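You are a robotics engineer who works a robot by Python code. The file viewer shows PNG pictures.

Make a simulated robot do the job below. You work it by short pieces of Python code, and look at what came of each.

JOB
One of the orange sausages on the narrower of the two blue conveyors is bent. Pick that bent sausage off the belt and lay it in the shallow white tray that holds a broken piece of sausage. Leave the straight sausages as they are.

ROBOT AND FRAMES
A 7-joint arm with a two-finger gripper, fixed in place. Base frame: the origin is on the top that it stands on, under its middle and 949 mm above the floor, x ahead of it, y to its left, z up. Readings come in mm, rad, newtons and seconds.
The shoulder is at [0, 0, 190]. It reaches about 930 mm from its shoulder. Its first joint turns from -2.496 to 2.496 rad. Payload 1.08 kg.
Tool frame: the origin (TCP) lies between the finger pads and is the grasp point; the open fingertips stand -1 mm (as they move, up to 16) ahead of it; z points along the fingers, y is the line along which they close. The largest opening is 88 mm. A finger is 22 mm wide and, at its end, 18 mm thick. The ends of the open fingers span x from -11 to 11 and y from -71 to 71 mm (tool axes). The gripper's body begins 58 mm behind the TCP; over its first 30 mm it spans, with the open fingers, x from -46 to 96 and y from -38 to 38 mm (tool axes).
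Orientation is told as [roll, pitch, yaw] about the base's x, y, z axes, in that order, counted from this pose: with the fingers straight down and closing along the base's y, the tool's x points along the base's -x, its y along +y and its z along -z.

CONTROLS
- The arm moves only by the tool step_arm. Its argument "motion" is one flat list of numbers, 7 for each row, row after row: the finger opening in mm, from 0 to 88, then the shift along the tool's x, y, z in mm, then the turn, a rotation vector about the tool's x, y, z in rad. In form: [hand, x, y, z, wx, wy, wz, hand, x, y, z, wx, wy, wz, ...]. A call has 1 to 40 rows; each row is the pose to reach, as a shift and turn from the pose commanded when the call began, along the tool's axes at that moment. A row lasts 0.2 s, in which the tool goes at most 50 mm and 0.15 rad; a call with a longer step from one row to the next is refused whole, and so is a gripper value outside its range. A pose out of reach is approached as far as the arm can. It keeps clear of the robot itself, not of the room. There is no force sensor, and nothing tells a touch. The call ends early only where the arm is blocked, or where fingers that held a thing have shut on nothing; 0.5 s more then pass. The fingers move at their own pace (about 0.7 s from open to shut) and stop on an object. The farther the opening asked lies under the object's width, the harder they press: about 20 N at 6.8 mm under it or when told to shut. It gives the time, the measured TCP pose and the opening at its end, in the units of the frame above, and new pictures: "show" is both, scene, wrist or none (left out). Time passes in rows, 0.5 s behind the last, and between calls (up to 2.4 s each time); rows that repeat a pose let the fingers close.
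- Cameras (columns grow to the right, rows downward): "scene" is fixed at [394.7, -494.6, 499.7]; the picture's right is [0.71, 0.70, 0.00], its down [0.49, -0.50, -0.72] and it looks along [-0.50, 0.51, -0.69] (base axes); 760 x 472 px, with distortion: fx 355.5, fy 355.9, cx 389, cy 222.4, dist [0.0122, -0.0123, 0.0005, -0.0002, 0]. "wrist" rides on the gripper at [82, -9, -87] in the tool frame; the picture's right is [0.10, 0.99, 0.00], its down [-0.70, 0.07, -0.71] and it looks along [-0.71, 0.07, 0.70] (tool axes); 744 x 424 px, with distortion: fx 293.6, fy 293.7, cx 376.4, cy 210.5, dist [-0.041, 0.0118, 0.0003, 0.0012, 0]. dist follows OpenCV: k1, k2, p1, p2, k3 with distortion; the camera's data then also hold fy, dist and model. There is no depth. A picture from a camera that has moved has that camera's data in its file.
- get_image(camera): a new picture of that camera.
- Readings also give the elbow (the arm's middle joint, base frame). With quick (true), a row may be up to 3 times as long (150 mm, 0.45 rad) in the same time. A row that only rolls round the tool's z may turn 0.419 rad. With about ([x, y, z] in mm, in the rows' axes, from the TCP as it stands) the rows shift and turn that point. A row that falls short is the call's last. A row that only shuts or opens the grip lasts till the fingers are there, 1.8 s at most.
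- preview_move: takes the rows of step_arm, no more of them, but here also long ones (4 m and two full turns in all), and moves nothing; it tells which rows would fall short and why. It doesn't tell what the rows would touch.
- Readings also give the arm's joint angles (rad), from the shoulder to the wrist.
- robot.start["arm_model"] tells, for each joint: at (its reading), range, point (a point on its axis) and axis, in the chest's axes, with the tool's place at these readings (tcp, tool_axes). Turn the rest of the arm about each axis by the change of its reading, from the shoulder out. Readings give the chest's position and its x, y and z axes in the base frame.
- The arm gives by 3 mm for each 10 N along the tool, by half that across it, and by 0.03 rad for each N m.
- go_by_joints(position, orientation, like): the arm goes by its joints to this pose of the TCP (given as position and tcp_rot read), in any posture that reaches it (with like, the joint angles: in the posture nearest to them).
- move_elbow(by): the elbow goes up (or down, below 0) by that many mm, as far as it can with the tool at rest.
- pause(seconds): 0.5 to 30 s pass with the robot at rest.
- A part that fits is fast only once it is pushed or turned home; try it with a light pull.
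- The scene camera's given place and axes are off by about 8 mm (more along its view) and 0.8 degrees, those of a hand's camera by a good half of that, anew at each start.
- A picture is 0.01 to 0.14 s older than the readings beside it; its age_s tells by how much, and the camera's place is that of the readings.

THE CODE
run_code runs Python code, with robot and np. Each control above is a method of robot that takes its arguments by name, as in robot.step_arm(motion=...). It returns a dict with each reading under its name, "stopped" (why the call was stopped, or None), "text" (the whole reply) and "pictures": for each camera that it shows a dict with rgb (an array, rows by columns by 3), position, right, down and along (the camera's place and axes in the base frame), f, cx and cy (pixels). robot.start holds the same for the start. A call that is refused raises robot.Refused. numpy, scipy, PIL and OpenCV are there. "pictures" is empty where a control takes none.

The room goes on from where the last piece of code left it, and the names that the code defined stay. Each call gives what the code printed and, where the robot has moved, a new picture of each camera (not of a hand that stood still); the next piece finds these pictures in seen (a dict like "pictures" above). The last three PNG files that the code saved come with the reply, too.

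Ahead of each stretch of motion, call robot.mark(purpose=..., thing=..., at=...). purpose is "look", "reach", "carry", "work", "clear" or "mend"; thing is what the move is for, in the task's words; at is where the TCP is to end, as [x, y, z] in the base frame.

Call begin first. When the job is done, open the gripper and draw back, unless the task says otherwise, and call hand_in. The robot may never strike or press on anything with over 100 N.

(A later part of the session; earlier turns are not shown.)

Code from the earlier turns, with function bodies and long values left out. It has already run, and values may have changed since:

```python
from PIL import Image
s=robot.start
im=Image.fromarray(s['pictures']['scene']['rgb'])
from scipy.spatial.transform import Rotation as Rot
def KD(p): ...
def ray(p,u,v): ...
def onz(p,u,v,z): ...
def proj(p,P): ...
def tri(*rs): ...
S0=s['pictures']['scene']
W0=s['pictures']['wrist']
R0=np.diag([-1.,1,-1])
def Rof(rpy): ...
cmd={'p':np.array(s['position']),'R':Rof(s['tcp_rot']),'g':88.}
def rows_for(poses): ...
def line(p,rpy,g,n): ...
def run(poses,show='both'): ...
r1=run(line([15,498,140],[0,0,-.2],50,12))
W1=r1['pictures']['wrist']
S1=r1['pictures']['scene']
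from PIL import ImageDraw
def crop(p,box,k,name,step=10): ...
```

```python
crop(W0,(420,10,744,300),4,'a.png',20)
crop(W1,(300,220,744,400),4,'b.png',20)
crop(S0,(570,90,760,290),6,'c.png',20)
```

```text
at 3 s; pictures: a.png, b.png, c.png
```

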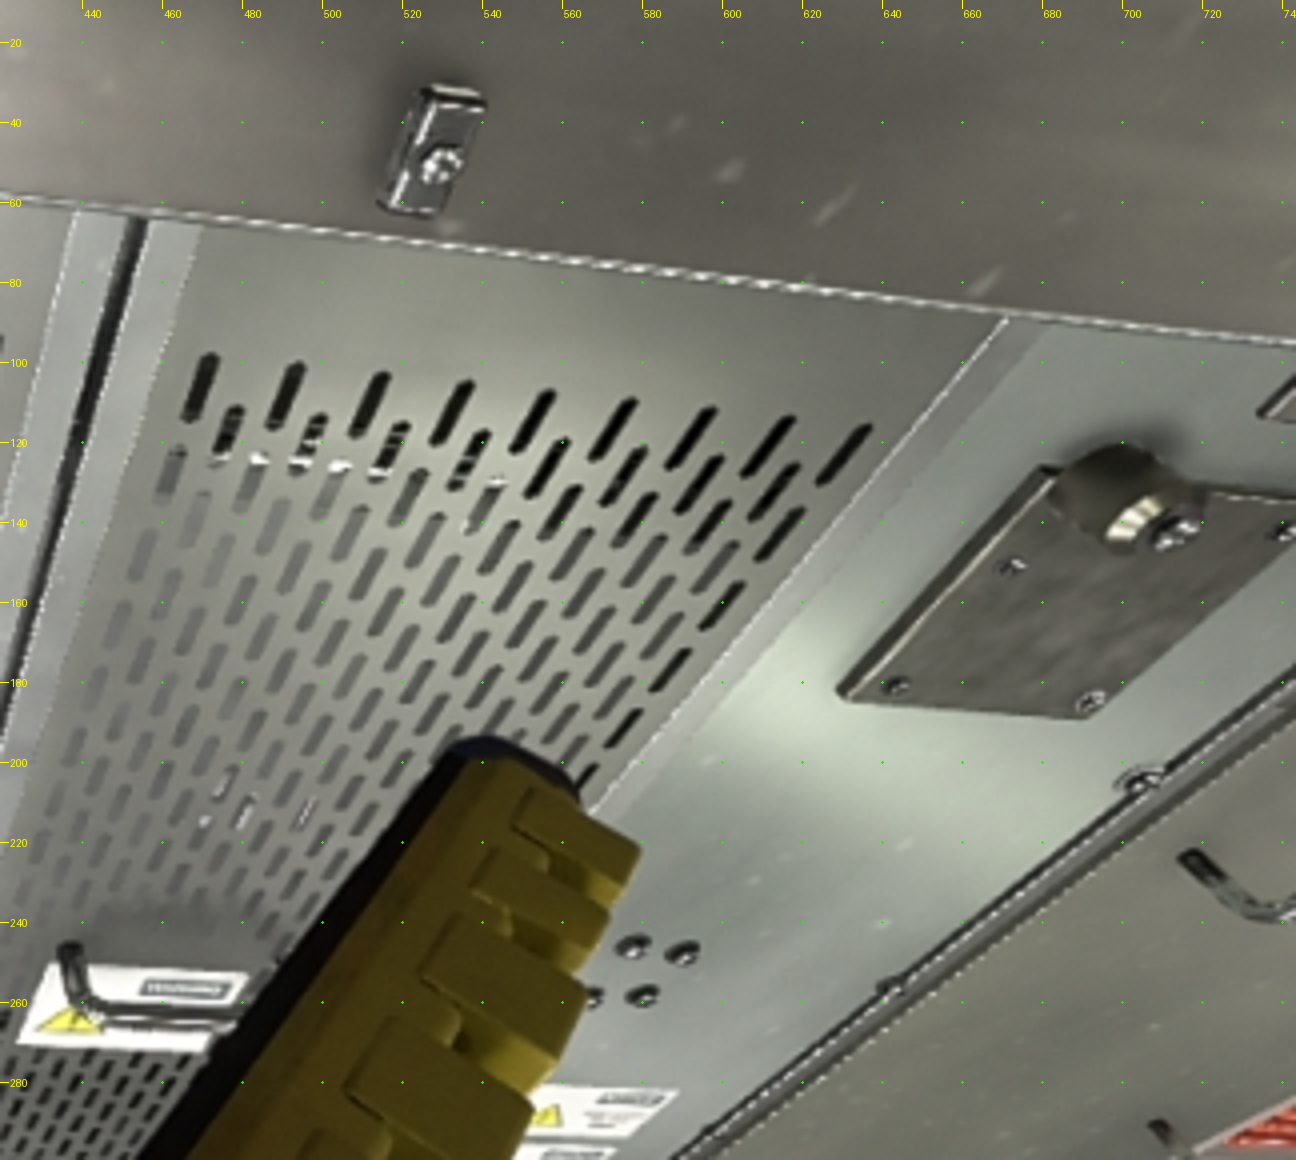

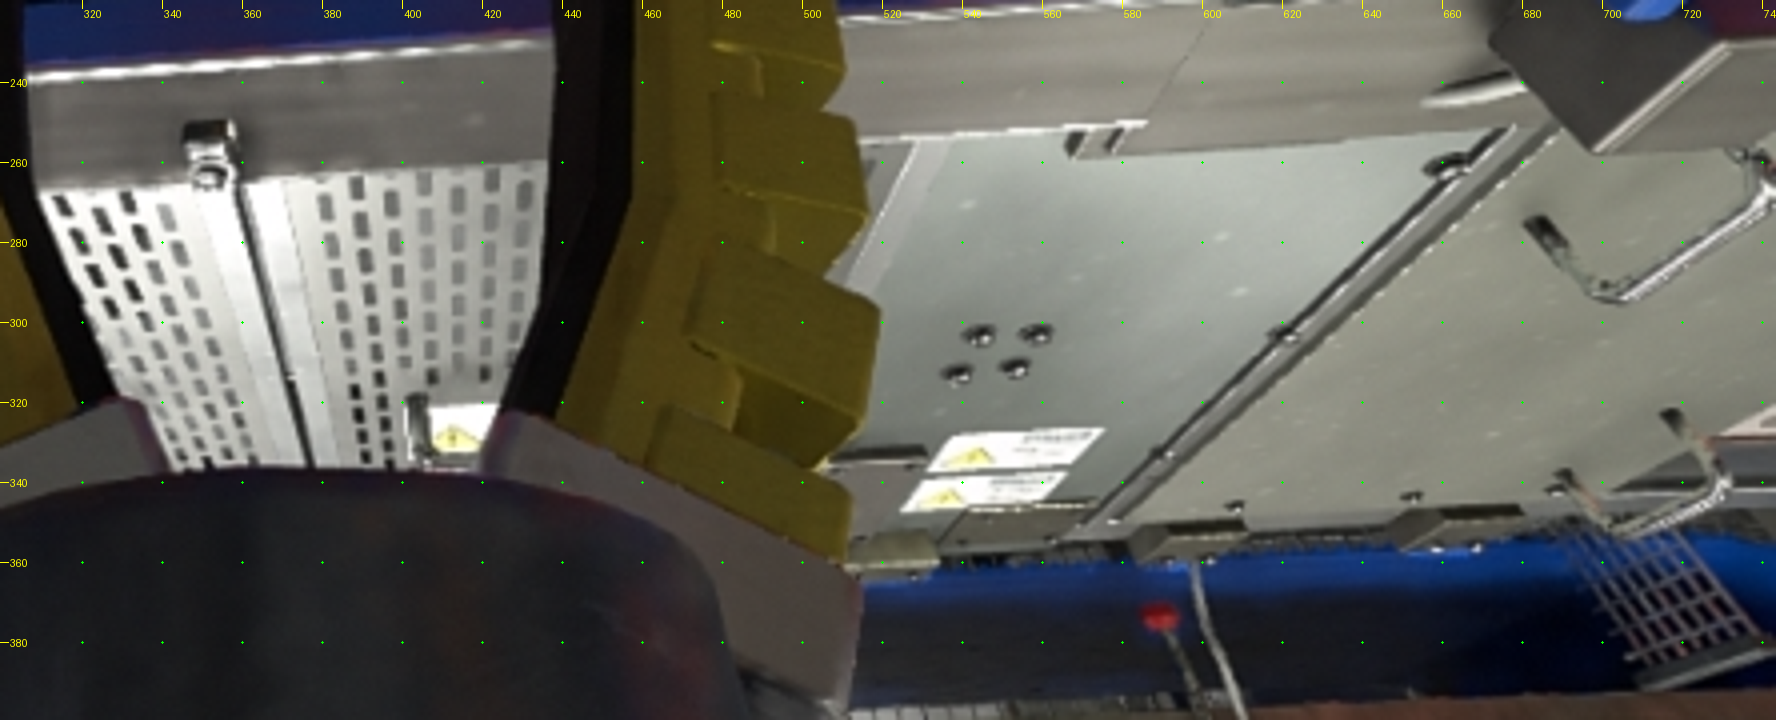

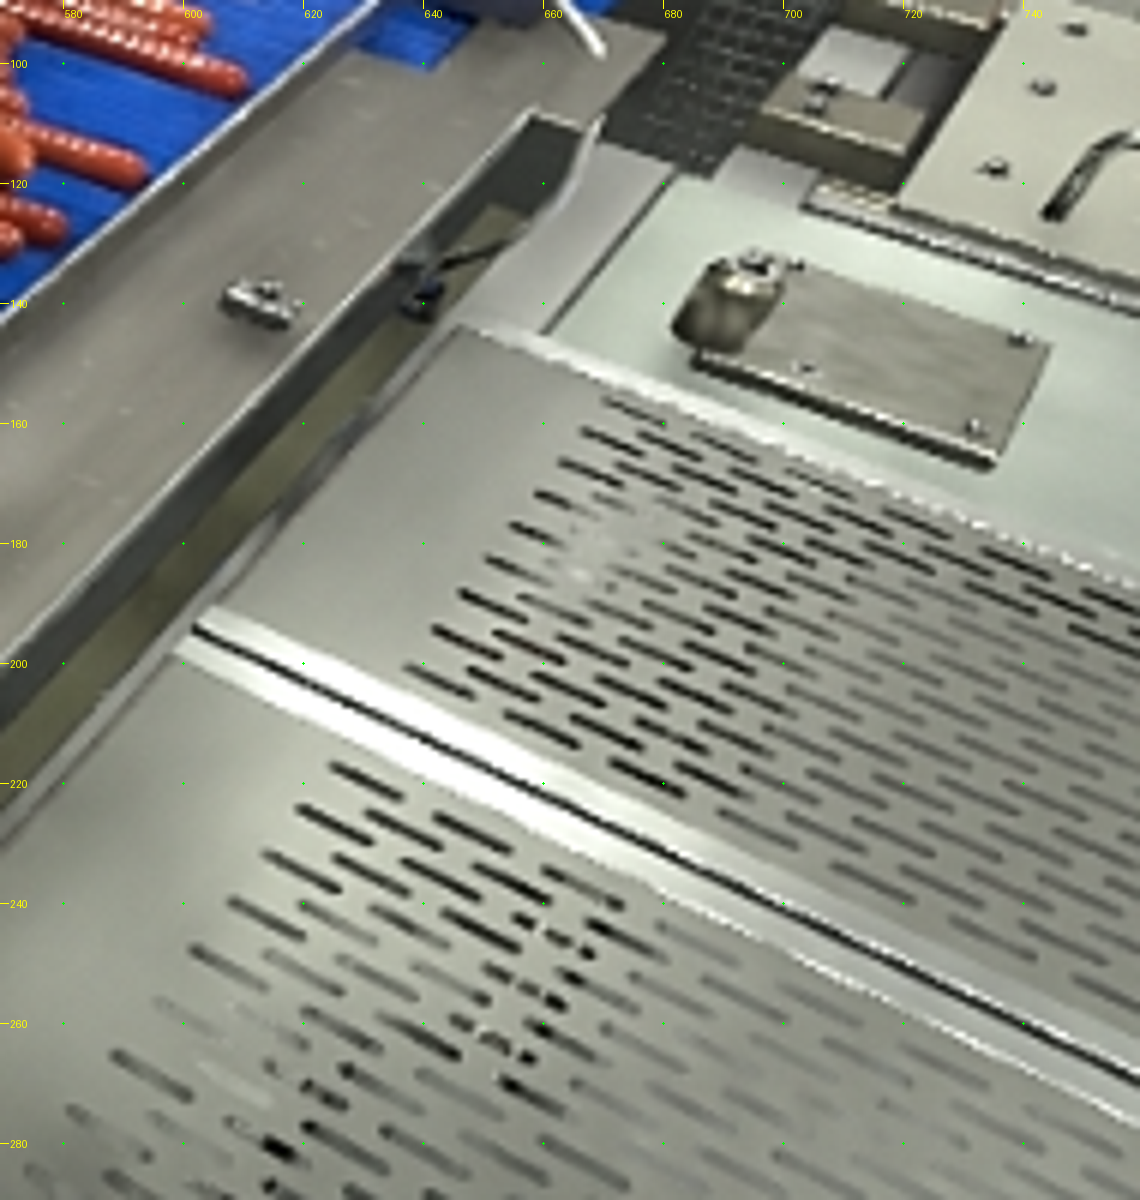

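```python
crop(W1,(0,130,260,330),6,'a.png',20)
crop(W0,(100,20,300,220),6,'b.png',20)
crop(S0,(470,100,590,190),12,'c.png',10)
```

```text
at 3 s; pictures: a.png, b.png, c.png
```

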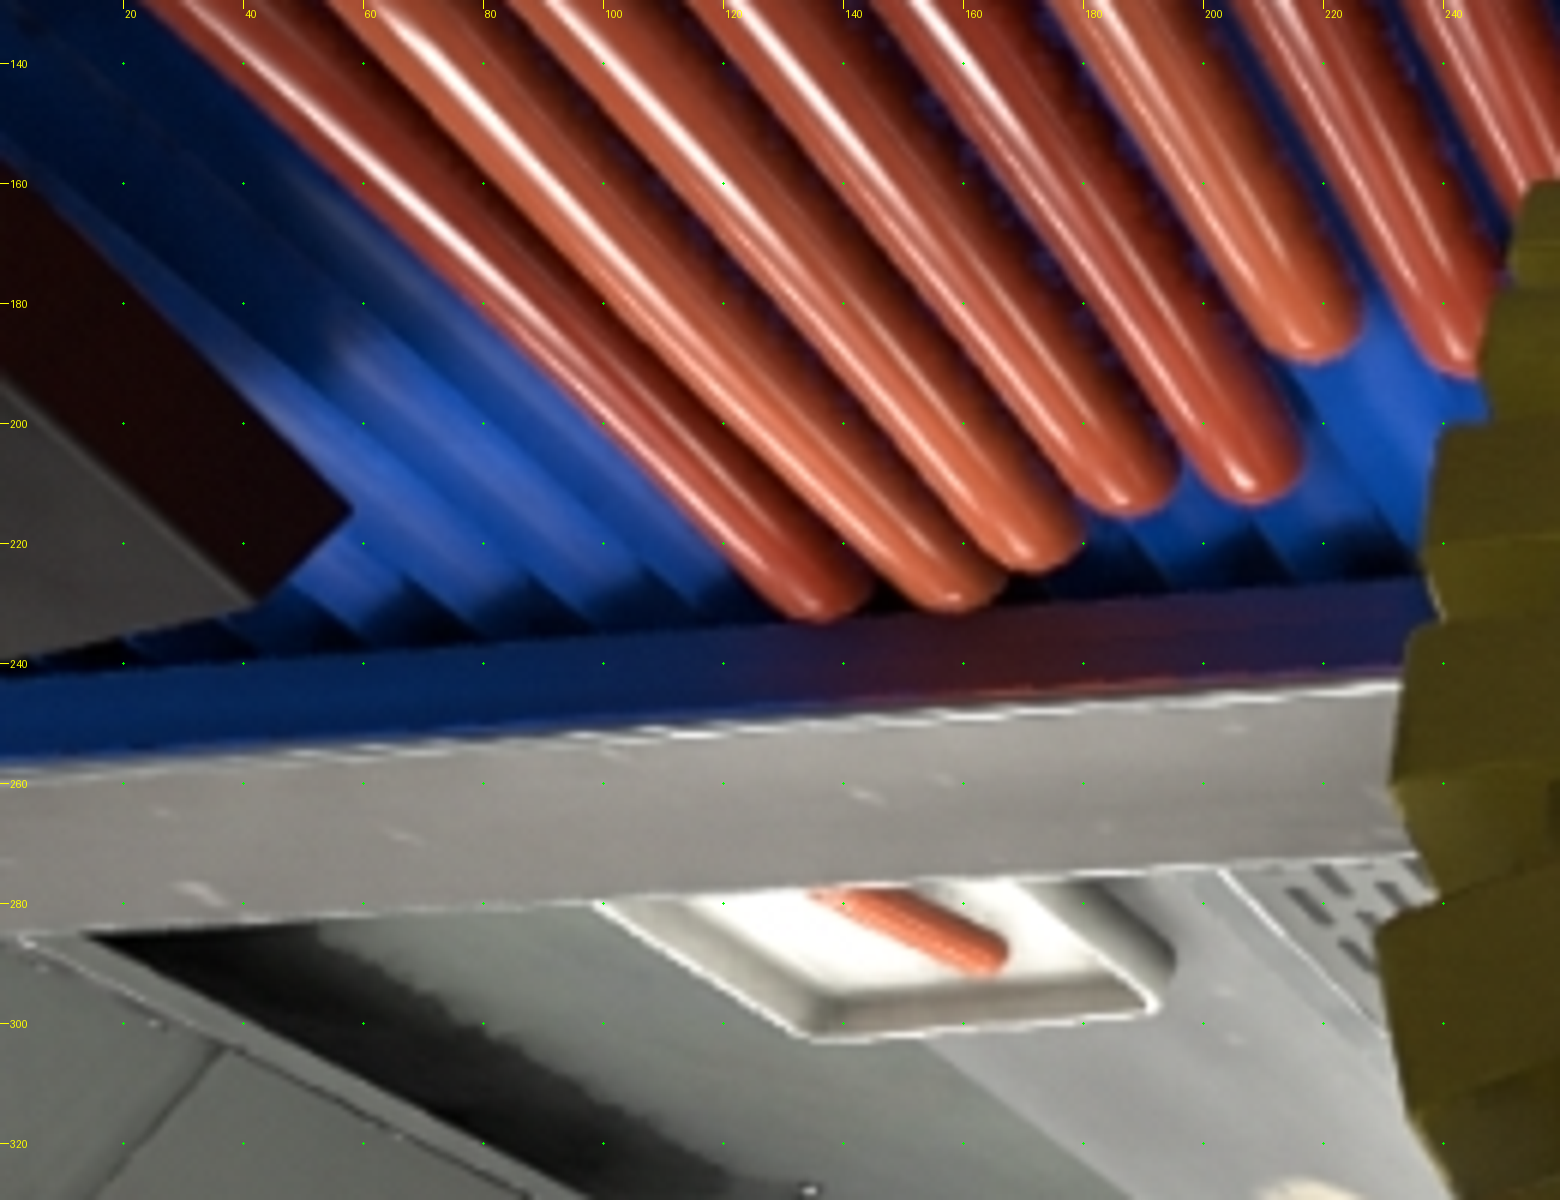

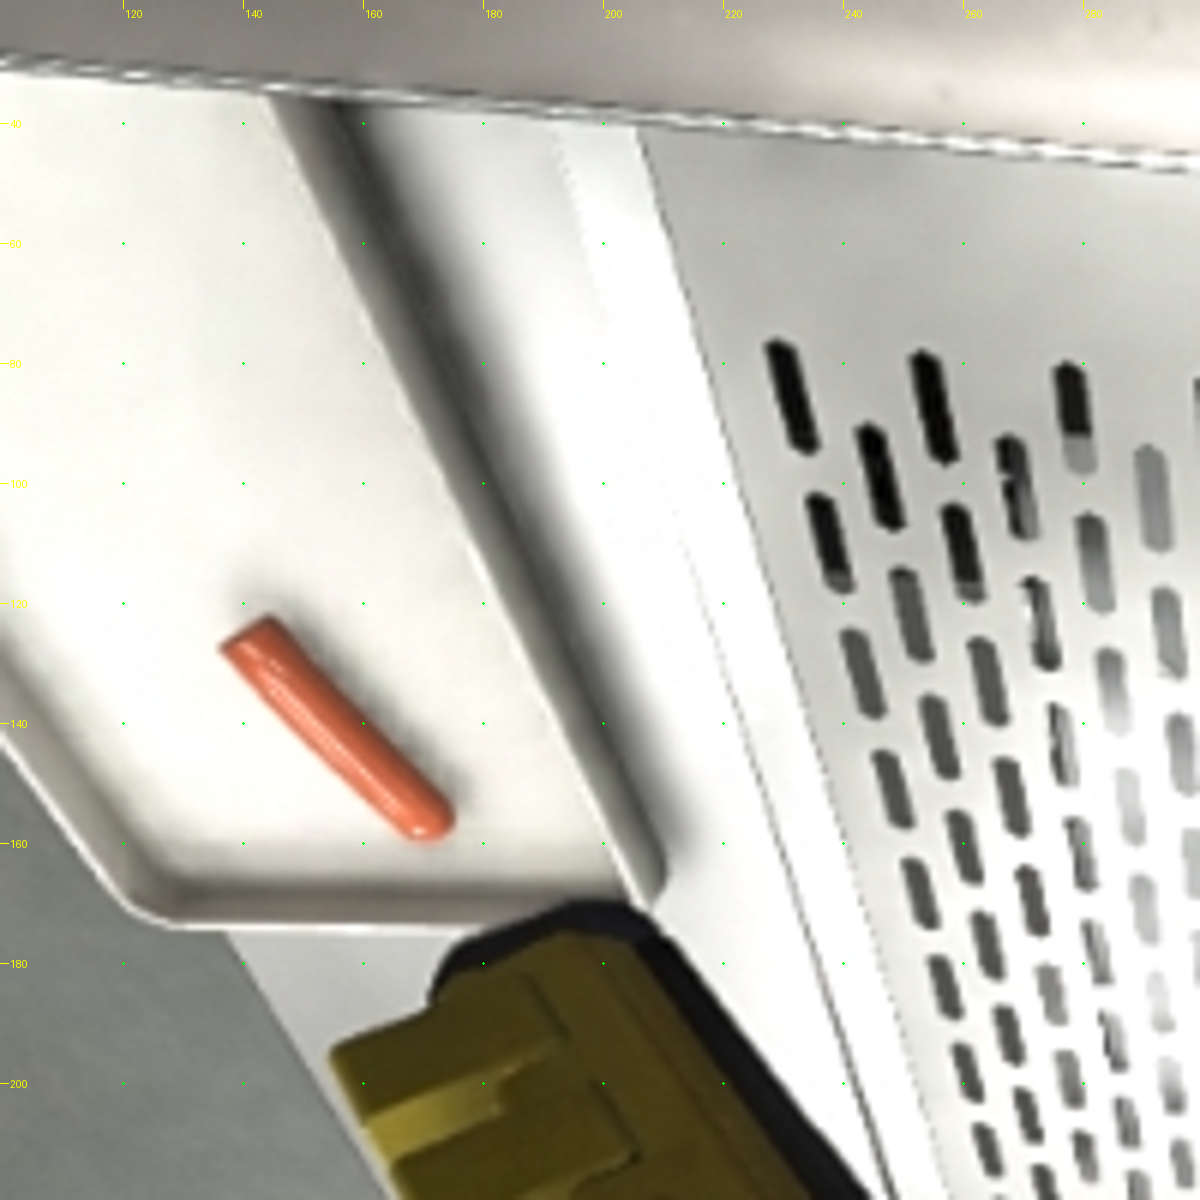

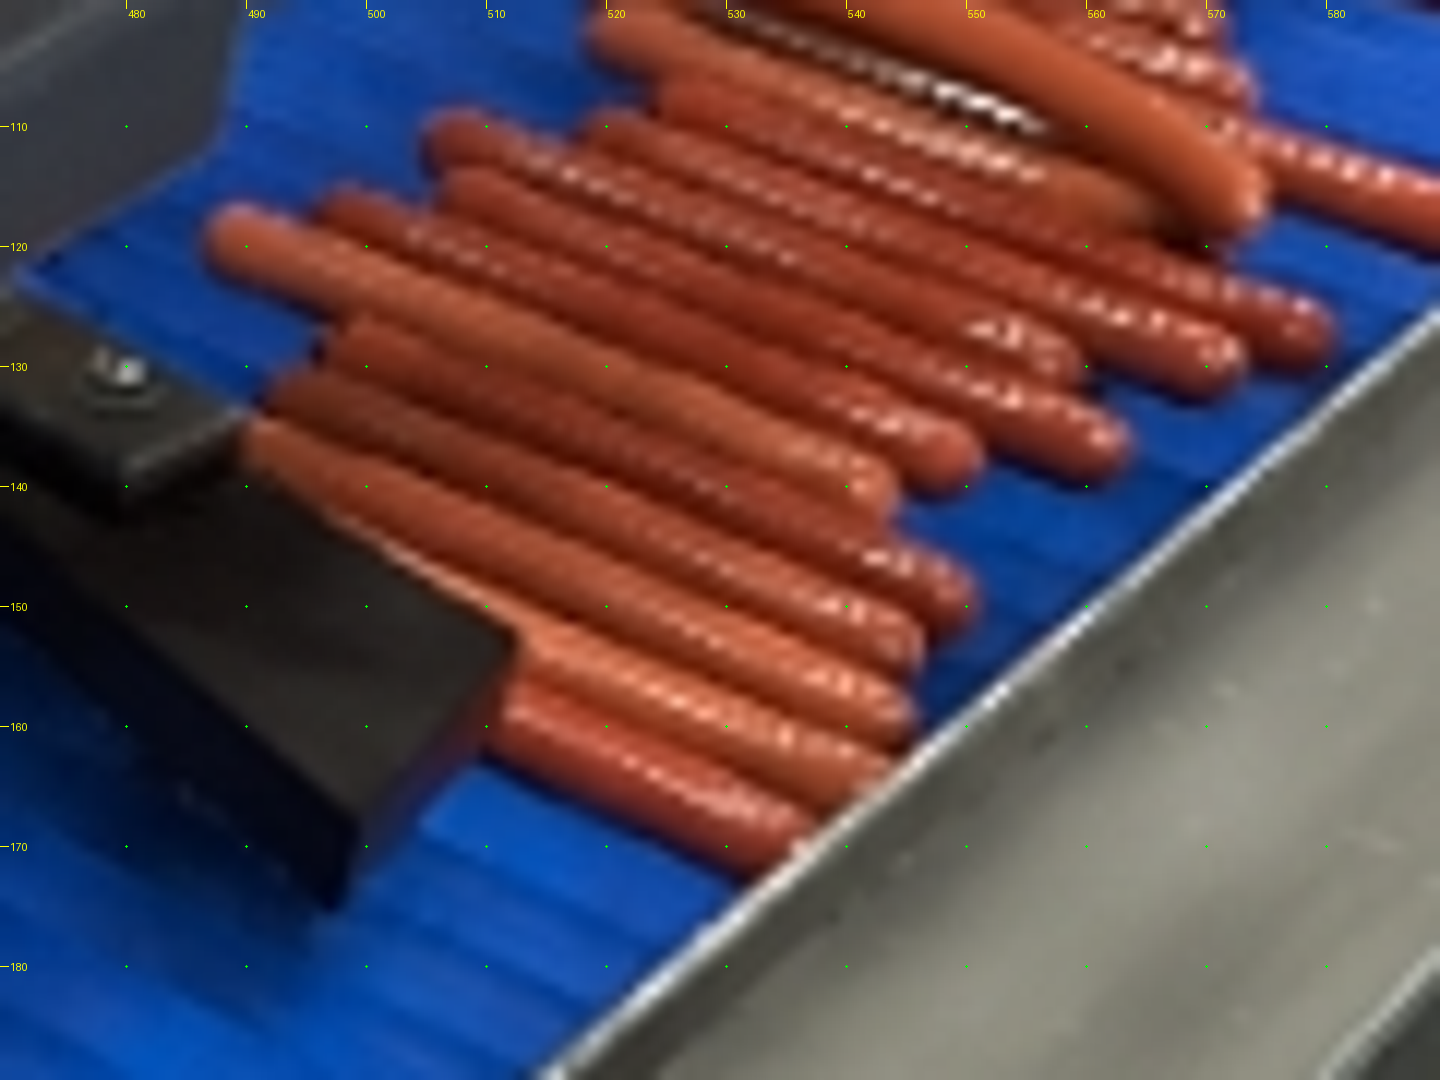

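```python
from scipy.optimize import least_squares
cams={'S':S0,'W0':W0,'W1':W1}
obs={
'Ar':{'S':(590.7,117.7),'W1':(425.7,195.5)},
'Br':{'S':(577.5,127.3),'W1':(352,198.5)},
'Cr':{'S':(570,129.7),'W1':(325.5,193.5)},
'Bl':{'S':(526.8,108.3),'W1':(318,36)},
'Cl':{'S':(520.5,111.3),'W1':(279.5,34)},
'Dr':{'S':(607.7,103),'W1':(550.5,186)},
'Er':{'S':(571.2,106.7),'W1':(454.5,137.5)},
'Fr':{'S':(547.8,149),'W1':(207,204.5)},
'Gr':{'S':(543.3,153),'W1':(186,206.5)},
'Hr':{'S':(541.2,140.5),'W1':(216.3,180.5)},
'bentR':{'S':(571.8,116),'W1':(360,190.5)},
'bentL':{'S':(531.5,95.5),'W1':(387,8)},
'bolt':{'S':(613.8,137.6),'W0':(529.5,50.5),'W1':(351.7,263.5)},
'blk':{'S':(512.7,152.3),'W1':(42,230)},
'pieceR':{'S':(627,393.7),'W0':(170.5,155.5),'W1':(163,288)},
'pieceL':{'S':(583.8,378.8),'W0':(140.7,125.5)},
'trayA':{'S':(635.5,462),'W0':(123.5,172),'W1':(134,302)},
'trayB':{'S':(661,375.5),'W1':(191.7,297.5)},
'knob':{'S':(695.5,132.5),'W0':(713.5,143)},
'sc1':{'S':(704,150.7),'W0':(673,151)},
'sc2':{'S':(732,160.5),'W0':(643.5,180.7)},
'sc3':{'S':(739.3,146),'W0':(692,184.5)},
'slot1':{'S':(642.8,203),'W0':(469.5,106.3)},
'slot9':{'S':(675.5,158),'W0':(630.5,123)},
'b1':{'W0':(577.7,246),'W1':(544.5,303.3)},
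'b2':{'W0':(590,247.7),'W1':(559,303)},
'b3':{'W0':(580,258.3),'W1':(553.5,311.5)},
'h1':{'W0':(704,205),'W1':(661,261)},
'h2':{'W0':(642.3,256.3),'W1':(620,303)},
'hand':{'S':(745,125),'W0':(716.5,223.5),'W1':(683.5,275)},
'lab':{'W0':(589,282.3),'W1':(575.5,326.5)},
}
TC={'W0':(np.array(s['position']),Rof(s['tcp_rot'])),'W1':(np.array(r1['position']),Rof(r1['tcp_rot']))}
def adj(p,x,extra=None):
    R=np.array([p['right'],p['down'],p['along']]).T
    q=dict(p);R2=R@Rot.from_rotvec(x[3:6]).as_matrix()
    q['position']=np.array(p['position'])+R@x[:3]
    if extra is not None:
        q['position']=q['position']+extra[:3];R2=Rot.from_rotvec(extra[3:]).as_matrix()@R2
    q['right'],q['down'],q['along']=R2.T;return q
def fit(obs,cams,known):
    names=list(obs);wn=[c for c in cams if c!='S']
    X0=[tri(*[ray(cams[c],*uv) for c,uv in obs[n].items()])[0] for n in names]
    n0=12+6*len(wn)
    def C(x):
        d={'S':adj(cams['S'],x[:6])}
        for i,c in enumerate(wn): d[c]=adj(cams[c],x[6:12],x[12+6*i:18+6*i])
        return d
    def f(x):
        cs=C(x);P=x[n0:].reshape(-1,3)
        res=[x[:3]/[6,6,10],x[3:6]/.012,x[6:9]/3,x[9:12]/.006]
        for i in range(len(wn)): res+= [x[12+6*i:15+6*i]/.7,x[15+6*i:18+6*i]/.002]
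        for c in cs:
            idx=[i for i,n in enumerate(names) if c in obs[n]]
            res.append(((proj(cs[c],P[idx])-np.array([obs[names[i]][c] for i in idx]))/.7).ravel())
        for c,Pk,uv,sg in known: res.append((proj(cs[c],Pk)[0]-uv)/sg)
        return np.concatenate(res)
    x0=np.concatenate([np.zeros(n0),np.ravel(X0)])
    sol=least_squares(f,x0,loss='soft_l1',x_scale='jac')
    cov=np.linalg.inv(sol.jac.T@sol.jac);sd=np.sqrt(np.diag(cov))
    cs=C(sol.x);P=sol.x[n0:].reshape(-1,3)
    print(sol.cost,sol.x[:n0].reshape(-1,6))
    for i,n in enumerate(names): print(n,P[i].round(1),sd[n0+3*i:n0+3*i+3].round(1),[round(float(np.linalg.norm(proj(cs[c],P[i])[0]-uv)),1) for c,uv in obs[n].items()])
    return sol.x,cs,dict(zip(names,P))
known=[('S',[0,0,0],(423.3,184),np.array([1,4.]))]
x,cs,P=fit(obs,cams,known)
p,R=TC['W1']
print(proj(cs['S'],[p+R@np.array(v) for v in [(0,-26,10),(0,26,10),(0,-40,10)]]))
print(proj(cs['W1'],[p+R@np.array(v) for v in [(11,-26,10),(11,26,10),(0,0,0)]]))
p,R=TC['W0']
print(proj(cs['S'],[p+R@np.array(v) for v in [(0,-44,-1),(0,-55,-1)]]))
print(proj(cs['W0'],[p+R@np.array(v) for v in [(11,-44,-1),(11,44,-1),(0,0,0)]]))
```

```text
67.2116520072692 [[-2.604 -0.328  7.831 -0.006 -0.013  0.005]
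 [ 0.673  2.115  1.883  0.     0.013  0.004]
 [ 0.102  0.127  0.092 -0.     0.001  0.002]
 [ 0.007 -0.08  -0.086  0.001 -0.001 -0.001]]
Ar [140.5 541.    6.1] [3.9 3.7 4.6] [0.2, 0.1]
Br [137.1 466.    6.1] [3.8 3.6 4.4] [0.1, 0.0]
Cr [128.  440.5   5.8] [3.7 3.6 4.3] [0.3, 0.1]
Bl [-12.8 465.2   9.2] [3.1 3.5 4.7] [0.3, 0.1]
Cl [-16.3 439.8   7.9] [3.1 3.6 4.6] [0.2, 0.0]
Dr [139.8 665.8   5.9] [4.3 4.6 5.1] [0.5, 0.2]
Er [ 74.3 563.2   8. ] [3.7 3.7 4.9] [0.1, 0.0]
Fr [130.1 314.    6.3] [3.5 4.1 4. ] [0.3, 0.1]
Gr [130.6 290.2   6.3] [3.5 4.3 4. ] [0.3, 0.1]
Hr [100.  339.1   6.5] [3.5 4.  4.1] [0.0, 0.0]
bentR [110.7 478.   25. ] [3.7 3.5 4.4] [0.5, 0.2]
bentL [-27.5 511.3  27.1] [3.1 3.4 5. ] [0.1, 0.0]
bolt [226.3 453.2  22.2] [3.6 3.8 4.1] [2.1, 0.6, 0.4]
blk [107.4 180.5  49.4] [3.4 5.1 4. ] [2.1, 0.3]
pieceR [ 506.6  -53.  -135.5] [5.7 5.3 6.3] [0.2, 0.3, 0.1]
pieceL [ 444.7  -80.2 -133.7] [5.3 5.2 6.4] [0.6, 0.6]
trayA [ 548.4 -152.5 -124.9] [6.3 5.4 7. ] [0.4, 0.3, 0.3]
trayB [ 534.5    9.8 -123.1] [5.9 5.5 6. ] [0.1, 0.2]
knob [ 363.   933.7 -115.7] [ 5.7 20.8 11.1] [0.2, 0.1]
sc1 [ 411.6  935.6 -163.3] [ 6.3 20.3 11.6] [0.0, 0.0]
sc2 [ 489.4  932.  -162.3] [ 7.1 19.2 10.9] [0.1, 0.1]
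sc3 [ 489.9 1060.1 -166.7] [ 7.7 24.7 12.4] [0.3, 0.3]
slot1 [ 357.   476.7 -134.9] [4.6 6.7 6.8] [1.1, 0.5]
slot9 [ 356.7  780.9 -143. ] [ 5.4 14.2  9.7] [1.0, 0.6]
b1 [ 701.2  897.2 -142.5] [10.9  7.   9.2] [0.1, 0.1]
b2 [ 707.   938.2 -143.8] [11.3  7.3  9.5] [0.0, 0.0]
b3 [ 753.6  938.5 -142.3] [12.1  7.6  9.7] [0.1, 0.1]
h1 [ 522.8 1097.8 -137.3] [10.4  8.1 10.6] [0.4, 0.3]
h2 [ 723.6 1107.7 -139.4] [13.3  9.3 11.2] [0.4, 0.4]
hand [ 526.1 1121.  -101.4] [14.  18.7  9.1] [24.2, 10.0, 0.7]
lab [ 871.2 1046.3 -142.6] [15.2  9.3 11. ] [0.1, 0.1]
[[548.206  67.299]
 [560.883  62.821]
 [544.696  68.54 ]]
[[310.581 153.503]
 [438.825 163.868]
 [373.181 195.545]]
[[625.541  72.044]
 [623.225  73.839]]
[[251.915 164.646]
 [484.383 183.606]
 [369.169 194.194]]
at 3 s; pictures: none, as the robot has not moved
```

```python
obs['hand'].pop('S')
x,cs,P=fit(obs,cams,known)
cl=[(387,8),(391.5,40),(393.3,60),(393.5,80),(392.3,100),(388.8,120),(383.8,140),(377,160),(366.7,180),(360,190.5)]
for cam in (cs['W1'],W1):
    L=np.array([onz(cam,u,v,25) for u,v in cl]);print(L.round(1))
    c=np.polyfit(L[:,0],L[:,1],2);print([(xx,np.polyval(c,xx).round(1),np.arctan(np.polyval(np.polyder(c),xx)).round(3)) for xx in (35,40,45)])
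crop(W1,(220,140,530,370),5,'a.png',20)
```

```text
6.343034884790425 [[-0.292  2.51  13.714 -0.002 -0.015  0.002]
 [ 0.278  1.592  0.5   -0.004 -0.     0.001]
 [ 0.095  0.065  0.037 -0.     0.    -0.001]
 [-0.031 -0.037 -0.001  0.    -0.     0.001]]
Ar [138.1 536.4   8.7] [3.4 3.  3.9] [0.2, 0.1]
Br [135.2 461.9   8.6] [3.3 3.  3.7] [0.0, 0.0]
Cr [126.3 436.5   8.4] [3.3 3.  3.7] [0.2, 0.1]
Bl [-14.1 462.   11.3] [2.8 3.1 4.1] [0.2, 0.1]
Cl [-17.7 436.5  10. ] [2.8 3.1 4. ] [0.2, 0.0]
Dr [136.7 659.1   8.5] [3.6 3.5 4.2] [0.1, 0.0]
Er [ 72.2 558.7  10.7] [3.2 3.  4.2] [0.1, 0.0]
Fr [128.8 309.1   9.2] [3.2 3.4 3.5] [0.5, 0.2]
Gr [129.4 285.1   9.3] [3.2 3.5 3.5] [0.6, 0.2]
Hr [ 98.7 334.6   9.2] [3.1 3.4 3.6] [0.2, 0.1]
bentR [108.9 474.3  27.3] [3.3 2.9 3.8] [0.6, 0.2]
bentL [-28.7 508.2  29.1] [2.8 3.  4.3] [0.2, 0.0]
bolt [227.9 447.9  22.5] [3.1 3.  3.5] [0.2, 0.2, 0.4]
blk [106.5 173.3  52.9] [3.1 4.1 3.4] [1.0, 0.2]
pieceR [ 500.6  -58.5 -124.1] [5.  3.9 4.6] [0.2, 0.4, 0.2]
pieceL [ 440.   -85.2 -122.6] [4.7 3.9 4.6] [0.3, 0.3]
trayA [ 540.9 -156.8 -111.7] [5.4 4.2 5. ] [0.7, 0.5, 0.5]
trayB [ 528.     3.9 -113. ] [5.1 4.  4.6] [0.2, 0.4]
knob [358.1 888.3 -94.5] [ 4.8 11.2  7.8] [0.1, 0.1]
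sc1 [ 404.9  891.1 -140.7] [ 5.2 10.9  8.1] [0.1, 0.1]
sc2 [ 479.9  889.7 -141.2] [ 5.7 10.4  7.8] [0.1, 0.1]
sc3 [ 479.3 1005.3 -142.4] [ 6.  13.1  8.6] [0.0, 0.0]
slot1 [ 354.7  464.3 -124.3] [4.1 4.3 5.2] [0.0, 0.0]
slot9 [ 353.2  750.7 -125.3] [4.5 8.1 7. ] [0.3, 0.2]
b1 [ 717.9  895.2 -152.6] [9.  6.4 7.1] [0.0, 0.0]
b2 [ 724.8  937.4 -154.8] [9.2 6.8 7.3] [0.1, 0.1]
b3 [ 772.5  937.5 -153.2] [10.1  7.2  7.5] [0.2, 0.2]
h1 [ 540.3 1104.  -152.5] [7.7 7.7 7.3] [0.2, 0.2]
h2 [ 745.5 1112.5 -153.9] [10.4  9.   8.1] [0.3, 0.3]
hand [ 585.4 1172.7 -139.9] [8.4 8.6 7.6] [0.1, 0.1]
lab [ 895.5 1048.2 -155.5] [12.5  9.   8.4] [0.1, 0.1]
[[-27.9 508.2  25. ]
 [-10.6 509.9  25. ]
 [  1.3 510.4  25. ]
 [ 14.2 509.8  25. ]
 [ 28.3 508.2  25. ]
 [ 43.6 504.7  25. ]
 [ 60.4 499.7  25. ]
 [ 78.9 492.6  25. ]
 [ 99.4 481.5  25. ]
 [111.1 474.   25. ]]
[(35, np.float64(506.9), np.float64(-0.202)), (40, np.float64(505.8), np.float64(-0.23)), (45, np.float64(504.5), np.float64(-0.258))]
[[-30.4 508.   25. ]
 [-13.2 509.7  25. ]
 [ -1.3 510.2  25. ]
 [ 11.5 509.6  25. ]
 [ 25.4 508.   25. ]
 [ 40.6 504.6  25. ]
 [ 57.3 499.6  25. ]
 [ 75.7 492.6  25. ]
 [ 96.  481.6  25. ]
 [107.5 474.1  25. ]]
[(35, np.float64(506.1), np.float64(-0.218)), (40, np.float64(504.9), np.float64(-0.246)), (45, np.float64(503.6), np.float64(-0.274))]
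at 3 s; pictures: a.png
```

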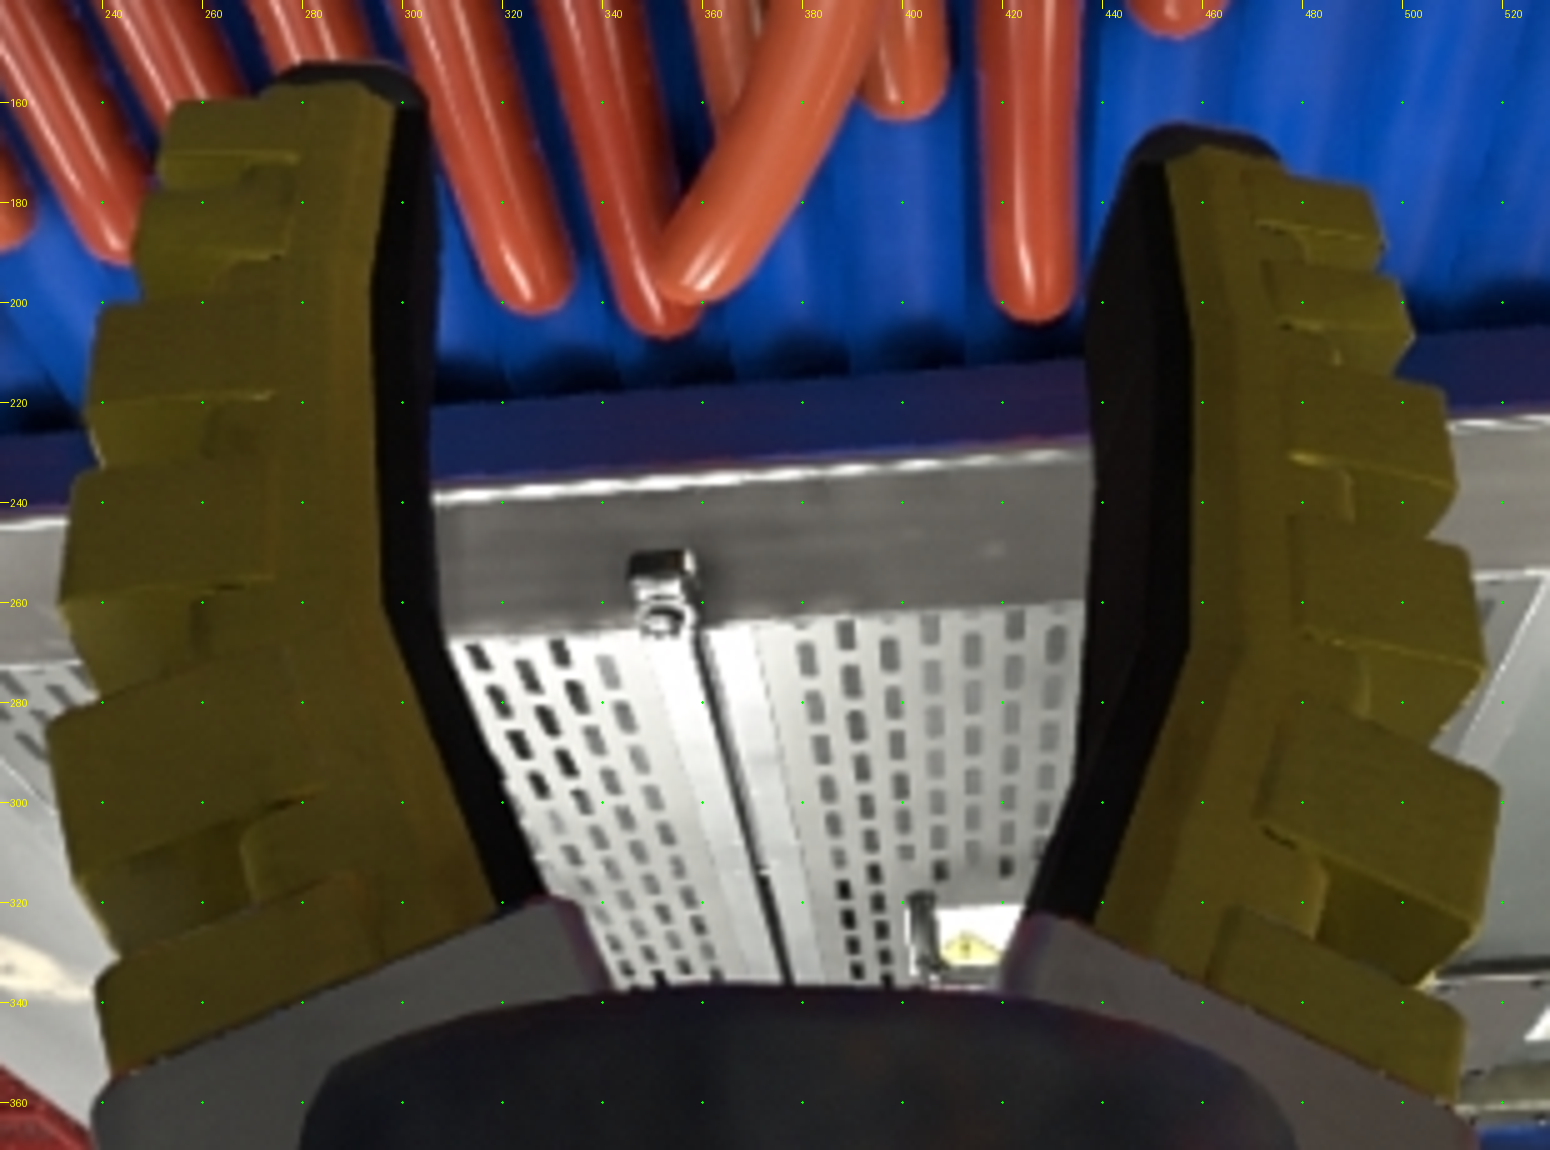

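```python
def tool_plane(cam,T,u,v,xt=11):
    p,R=T;o,d=ray(cam,u,v);o=R.T@(o-p);d=R.T@d
    return (o+d*(xt-o[0])/d[0]).round(1)
for uv in [(286,152),(304,158),(300,195),(303,260),(326,320),(456,164),(447,170),(452,202),(450,268),(430,322)]: print(uv,tool_plane(cs['W1'],TC['W1'],*uv))
for uv in [(197,169.5),(540,193.5)]: print(uv,tool_plane(cs['W0'],TC['W0'],*uv),tool_plane(W0,TC['W0'],*uv))
robot.mark(purpose='reach',thing='bent sausage',at=[40,505.5,35])
r2=run(line([39.5,505.5,68],[0,0,-.235],36,5))
W2=r2['pictures']['wrist'];S2=r2['pictures']['scene']
crop(W2,(220,0,530,280),5,'a.png',20)
crop(S2,(500,50,620,150),12,'b.png')
```

```text
(286, 152) [ 11.  -38.1   9.8]
(304, 158) [ 11.  -30.4   6.7]
(300, 195) [ 11.  -28.  -14.6]
(303, 260) [ 11.  -22.4 -41. ]
(326, 320) [ 11.  -13.9 -58. ]
(456, 164) [11.  31.7 11.3]
(447, 170) [11.  27.   6.6]
(452, 202) [ 11.   25.6 -12.4]
(450, 268) [ 11.   19.9 -40.8]
(430, 322) [ 11.   11.8 -57.3]
(197, 169.5) [ 11.  -64.8  -6.1] [ 11.  -66.6  -3. ]
(540, 193.5) [11.  63.7 -4.3] [11.  65.4 -0.8]
time: 4.2
position: [40.1, 505.2, 68.4]
tcp_rot: [0.006, -0.002, -0.232]
grip_width: 37.7
joint angles: [-1.182, 0.384, -0.257, 0.258, 0.251, 0.307, 1.738]
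elbow: [30.6, 368.4, 409.1]
joints allow a turn about the tool's z of: [1.222, -4.887]
chest position: [-0.5, 0.2, 274.4]
chest axes: [[1.0, 0.0, 0.0], [0.0, 1.0, 0.0], [0.0, 0.0, 1.0]]
stopped None
at 4 s; pictures: scene, wrist, a.png, b.png
```

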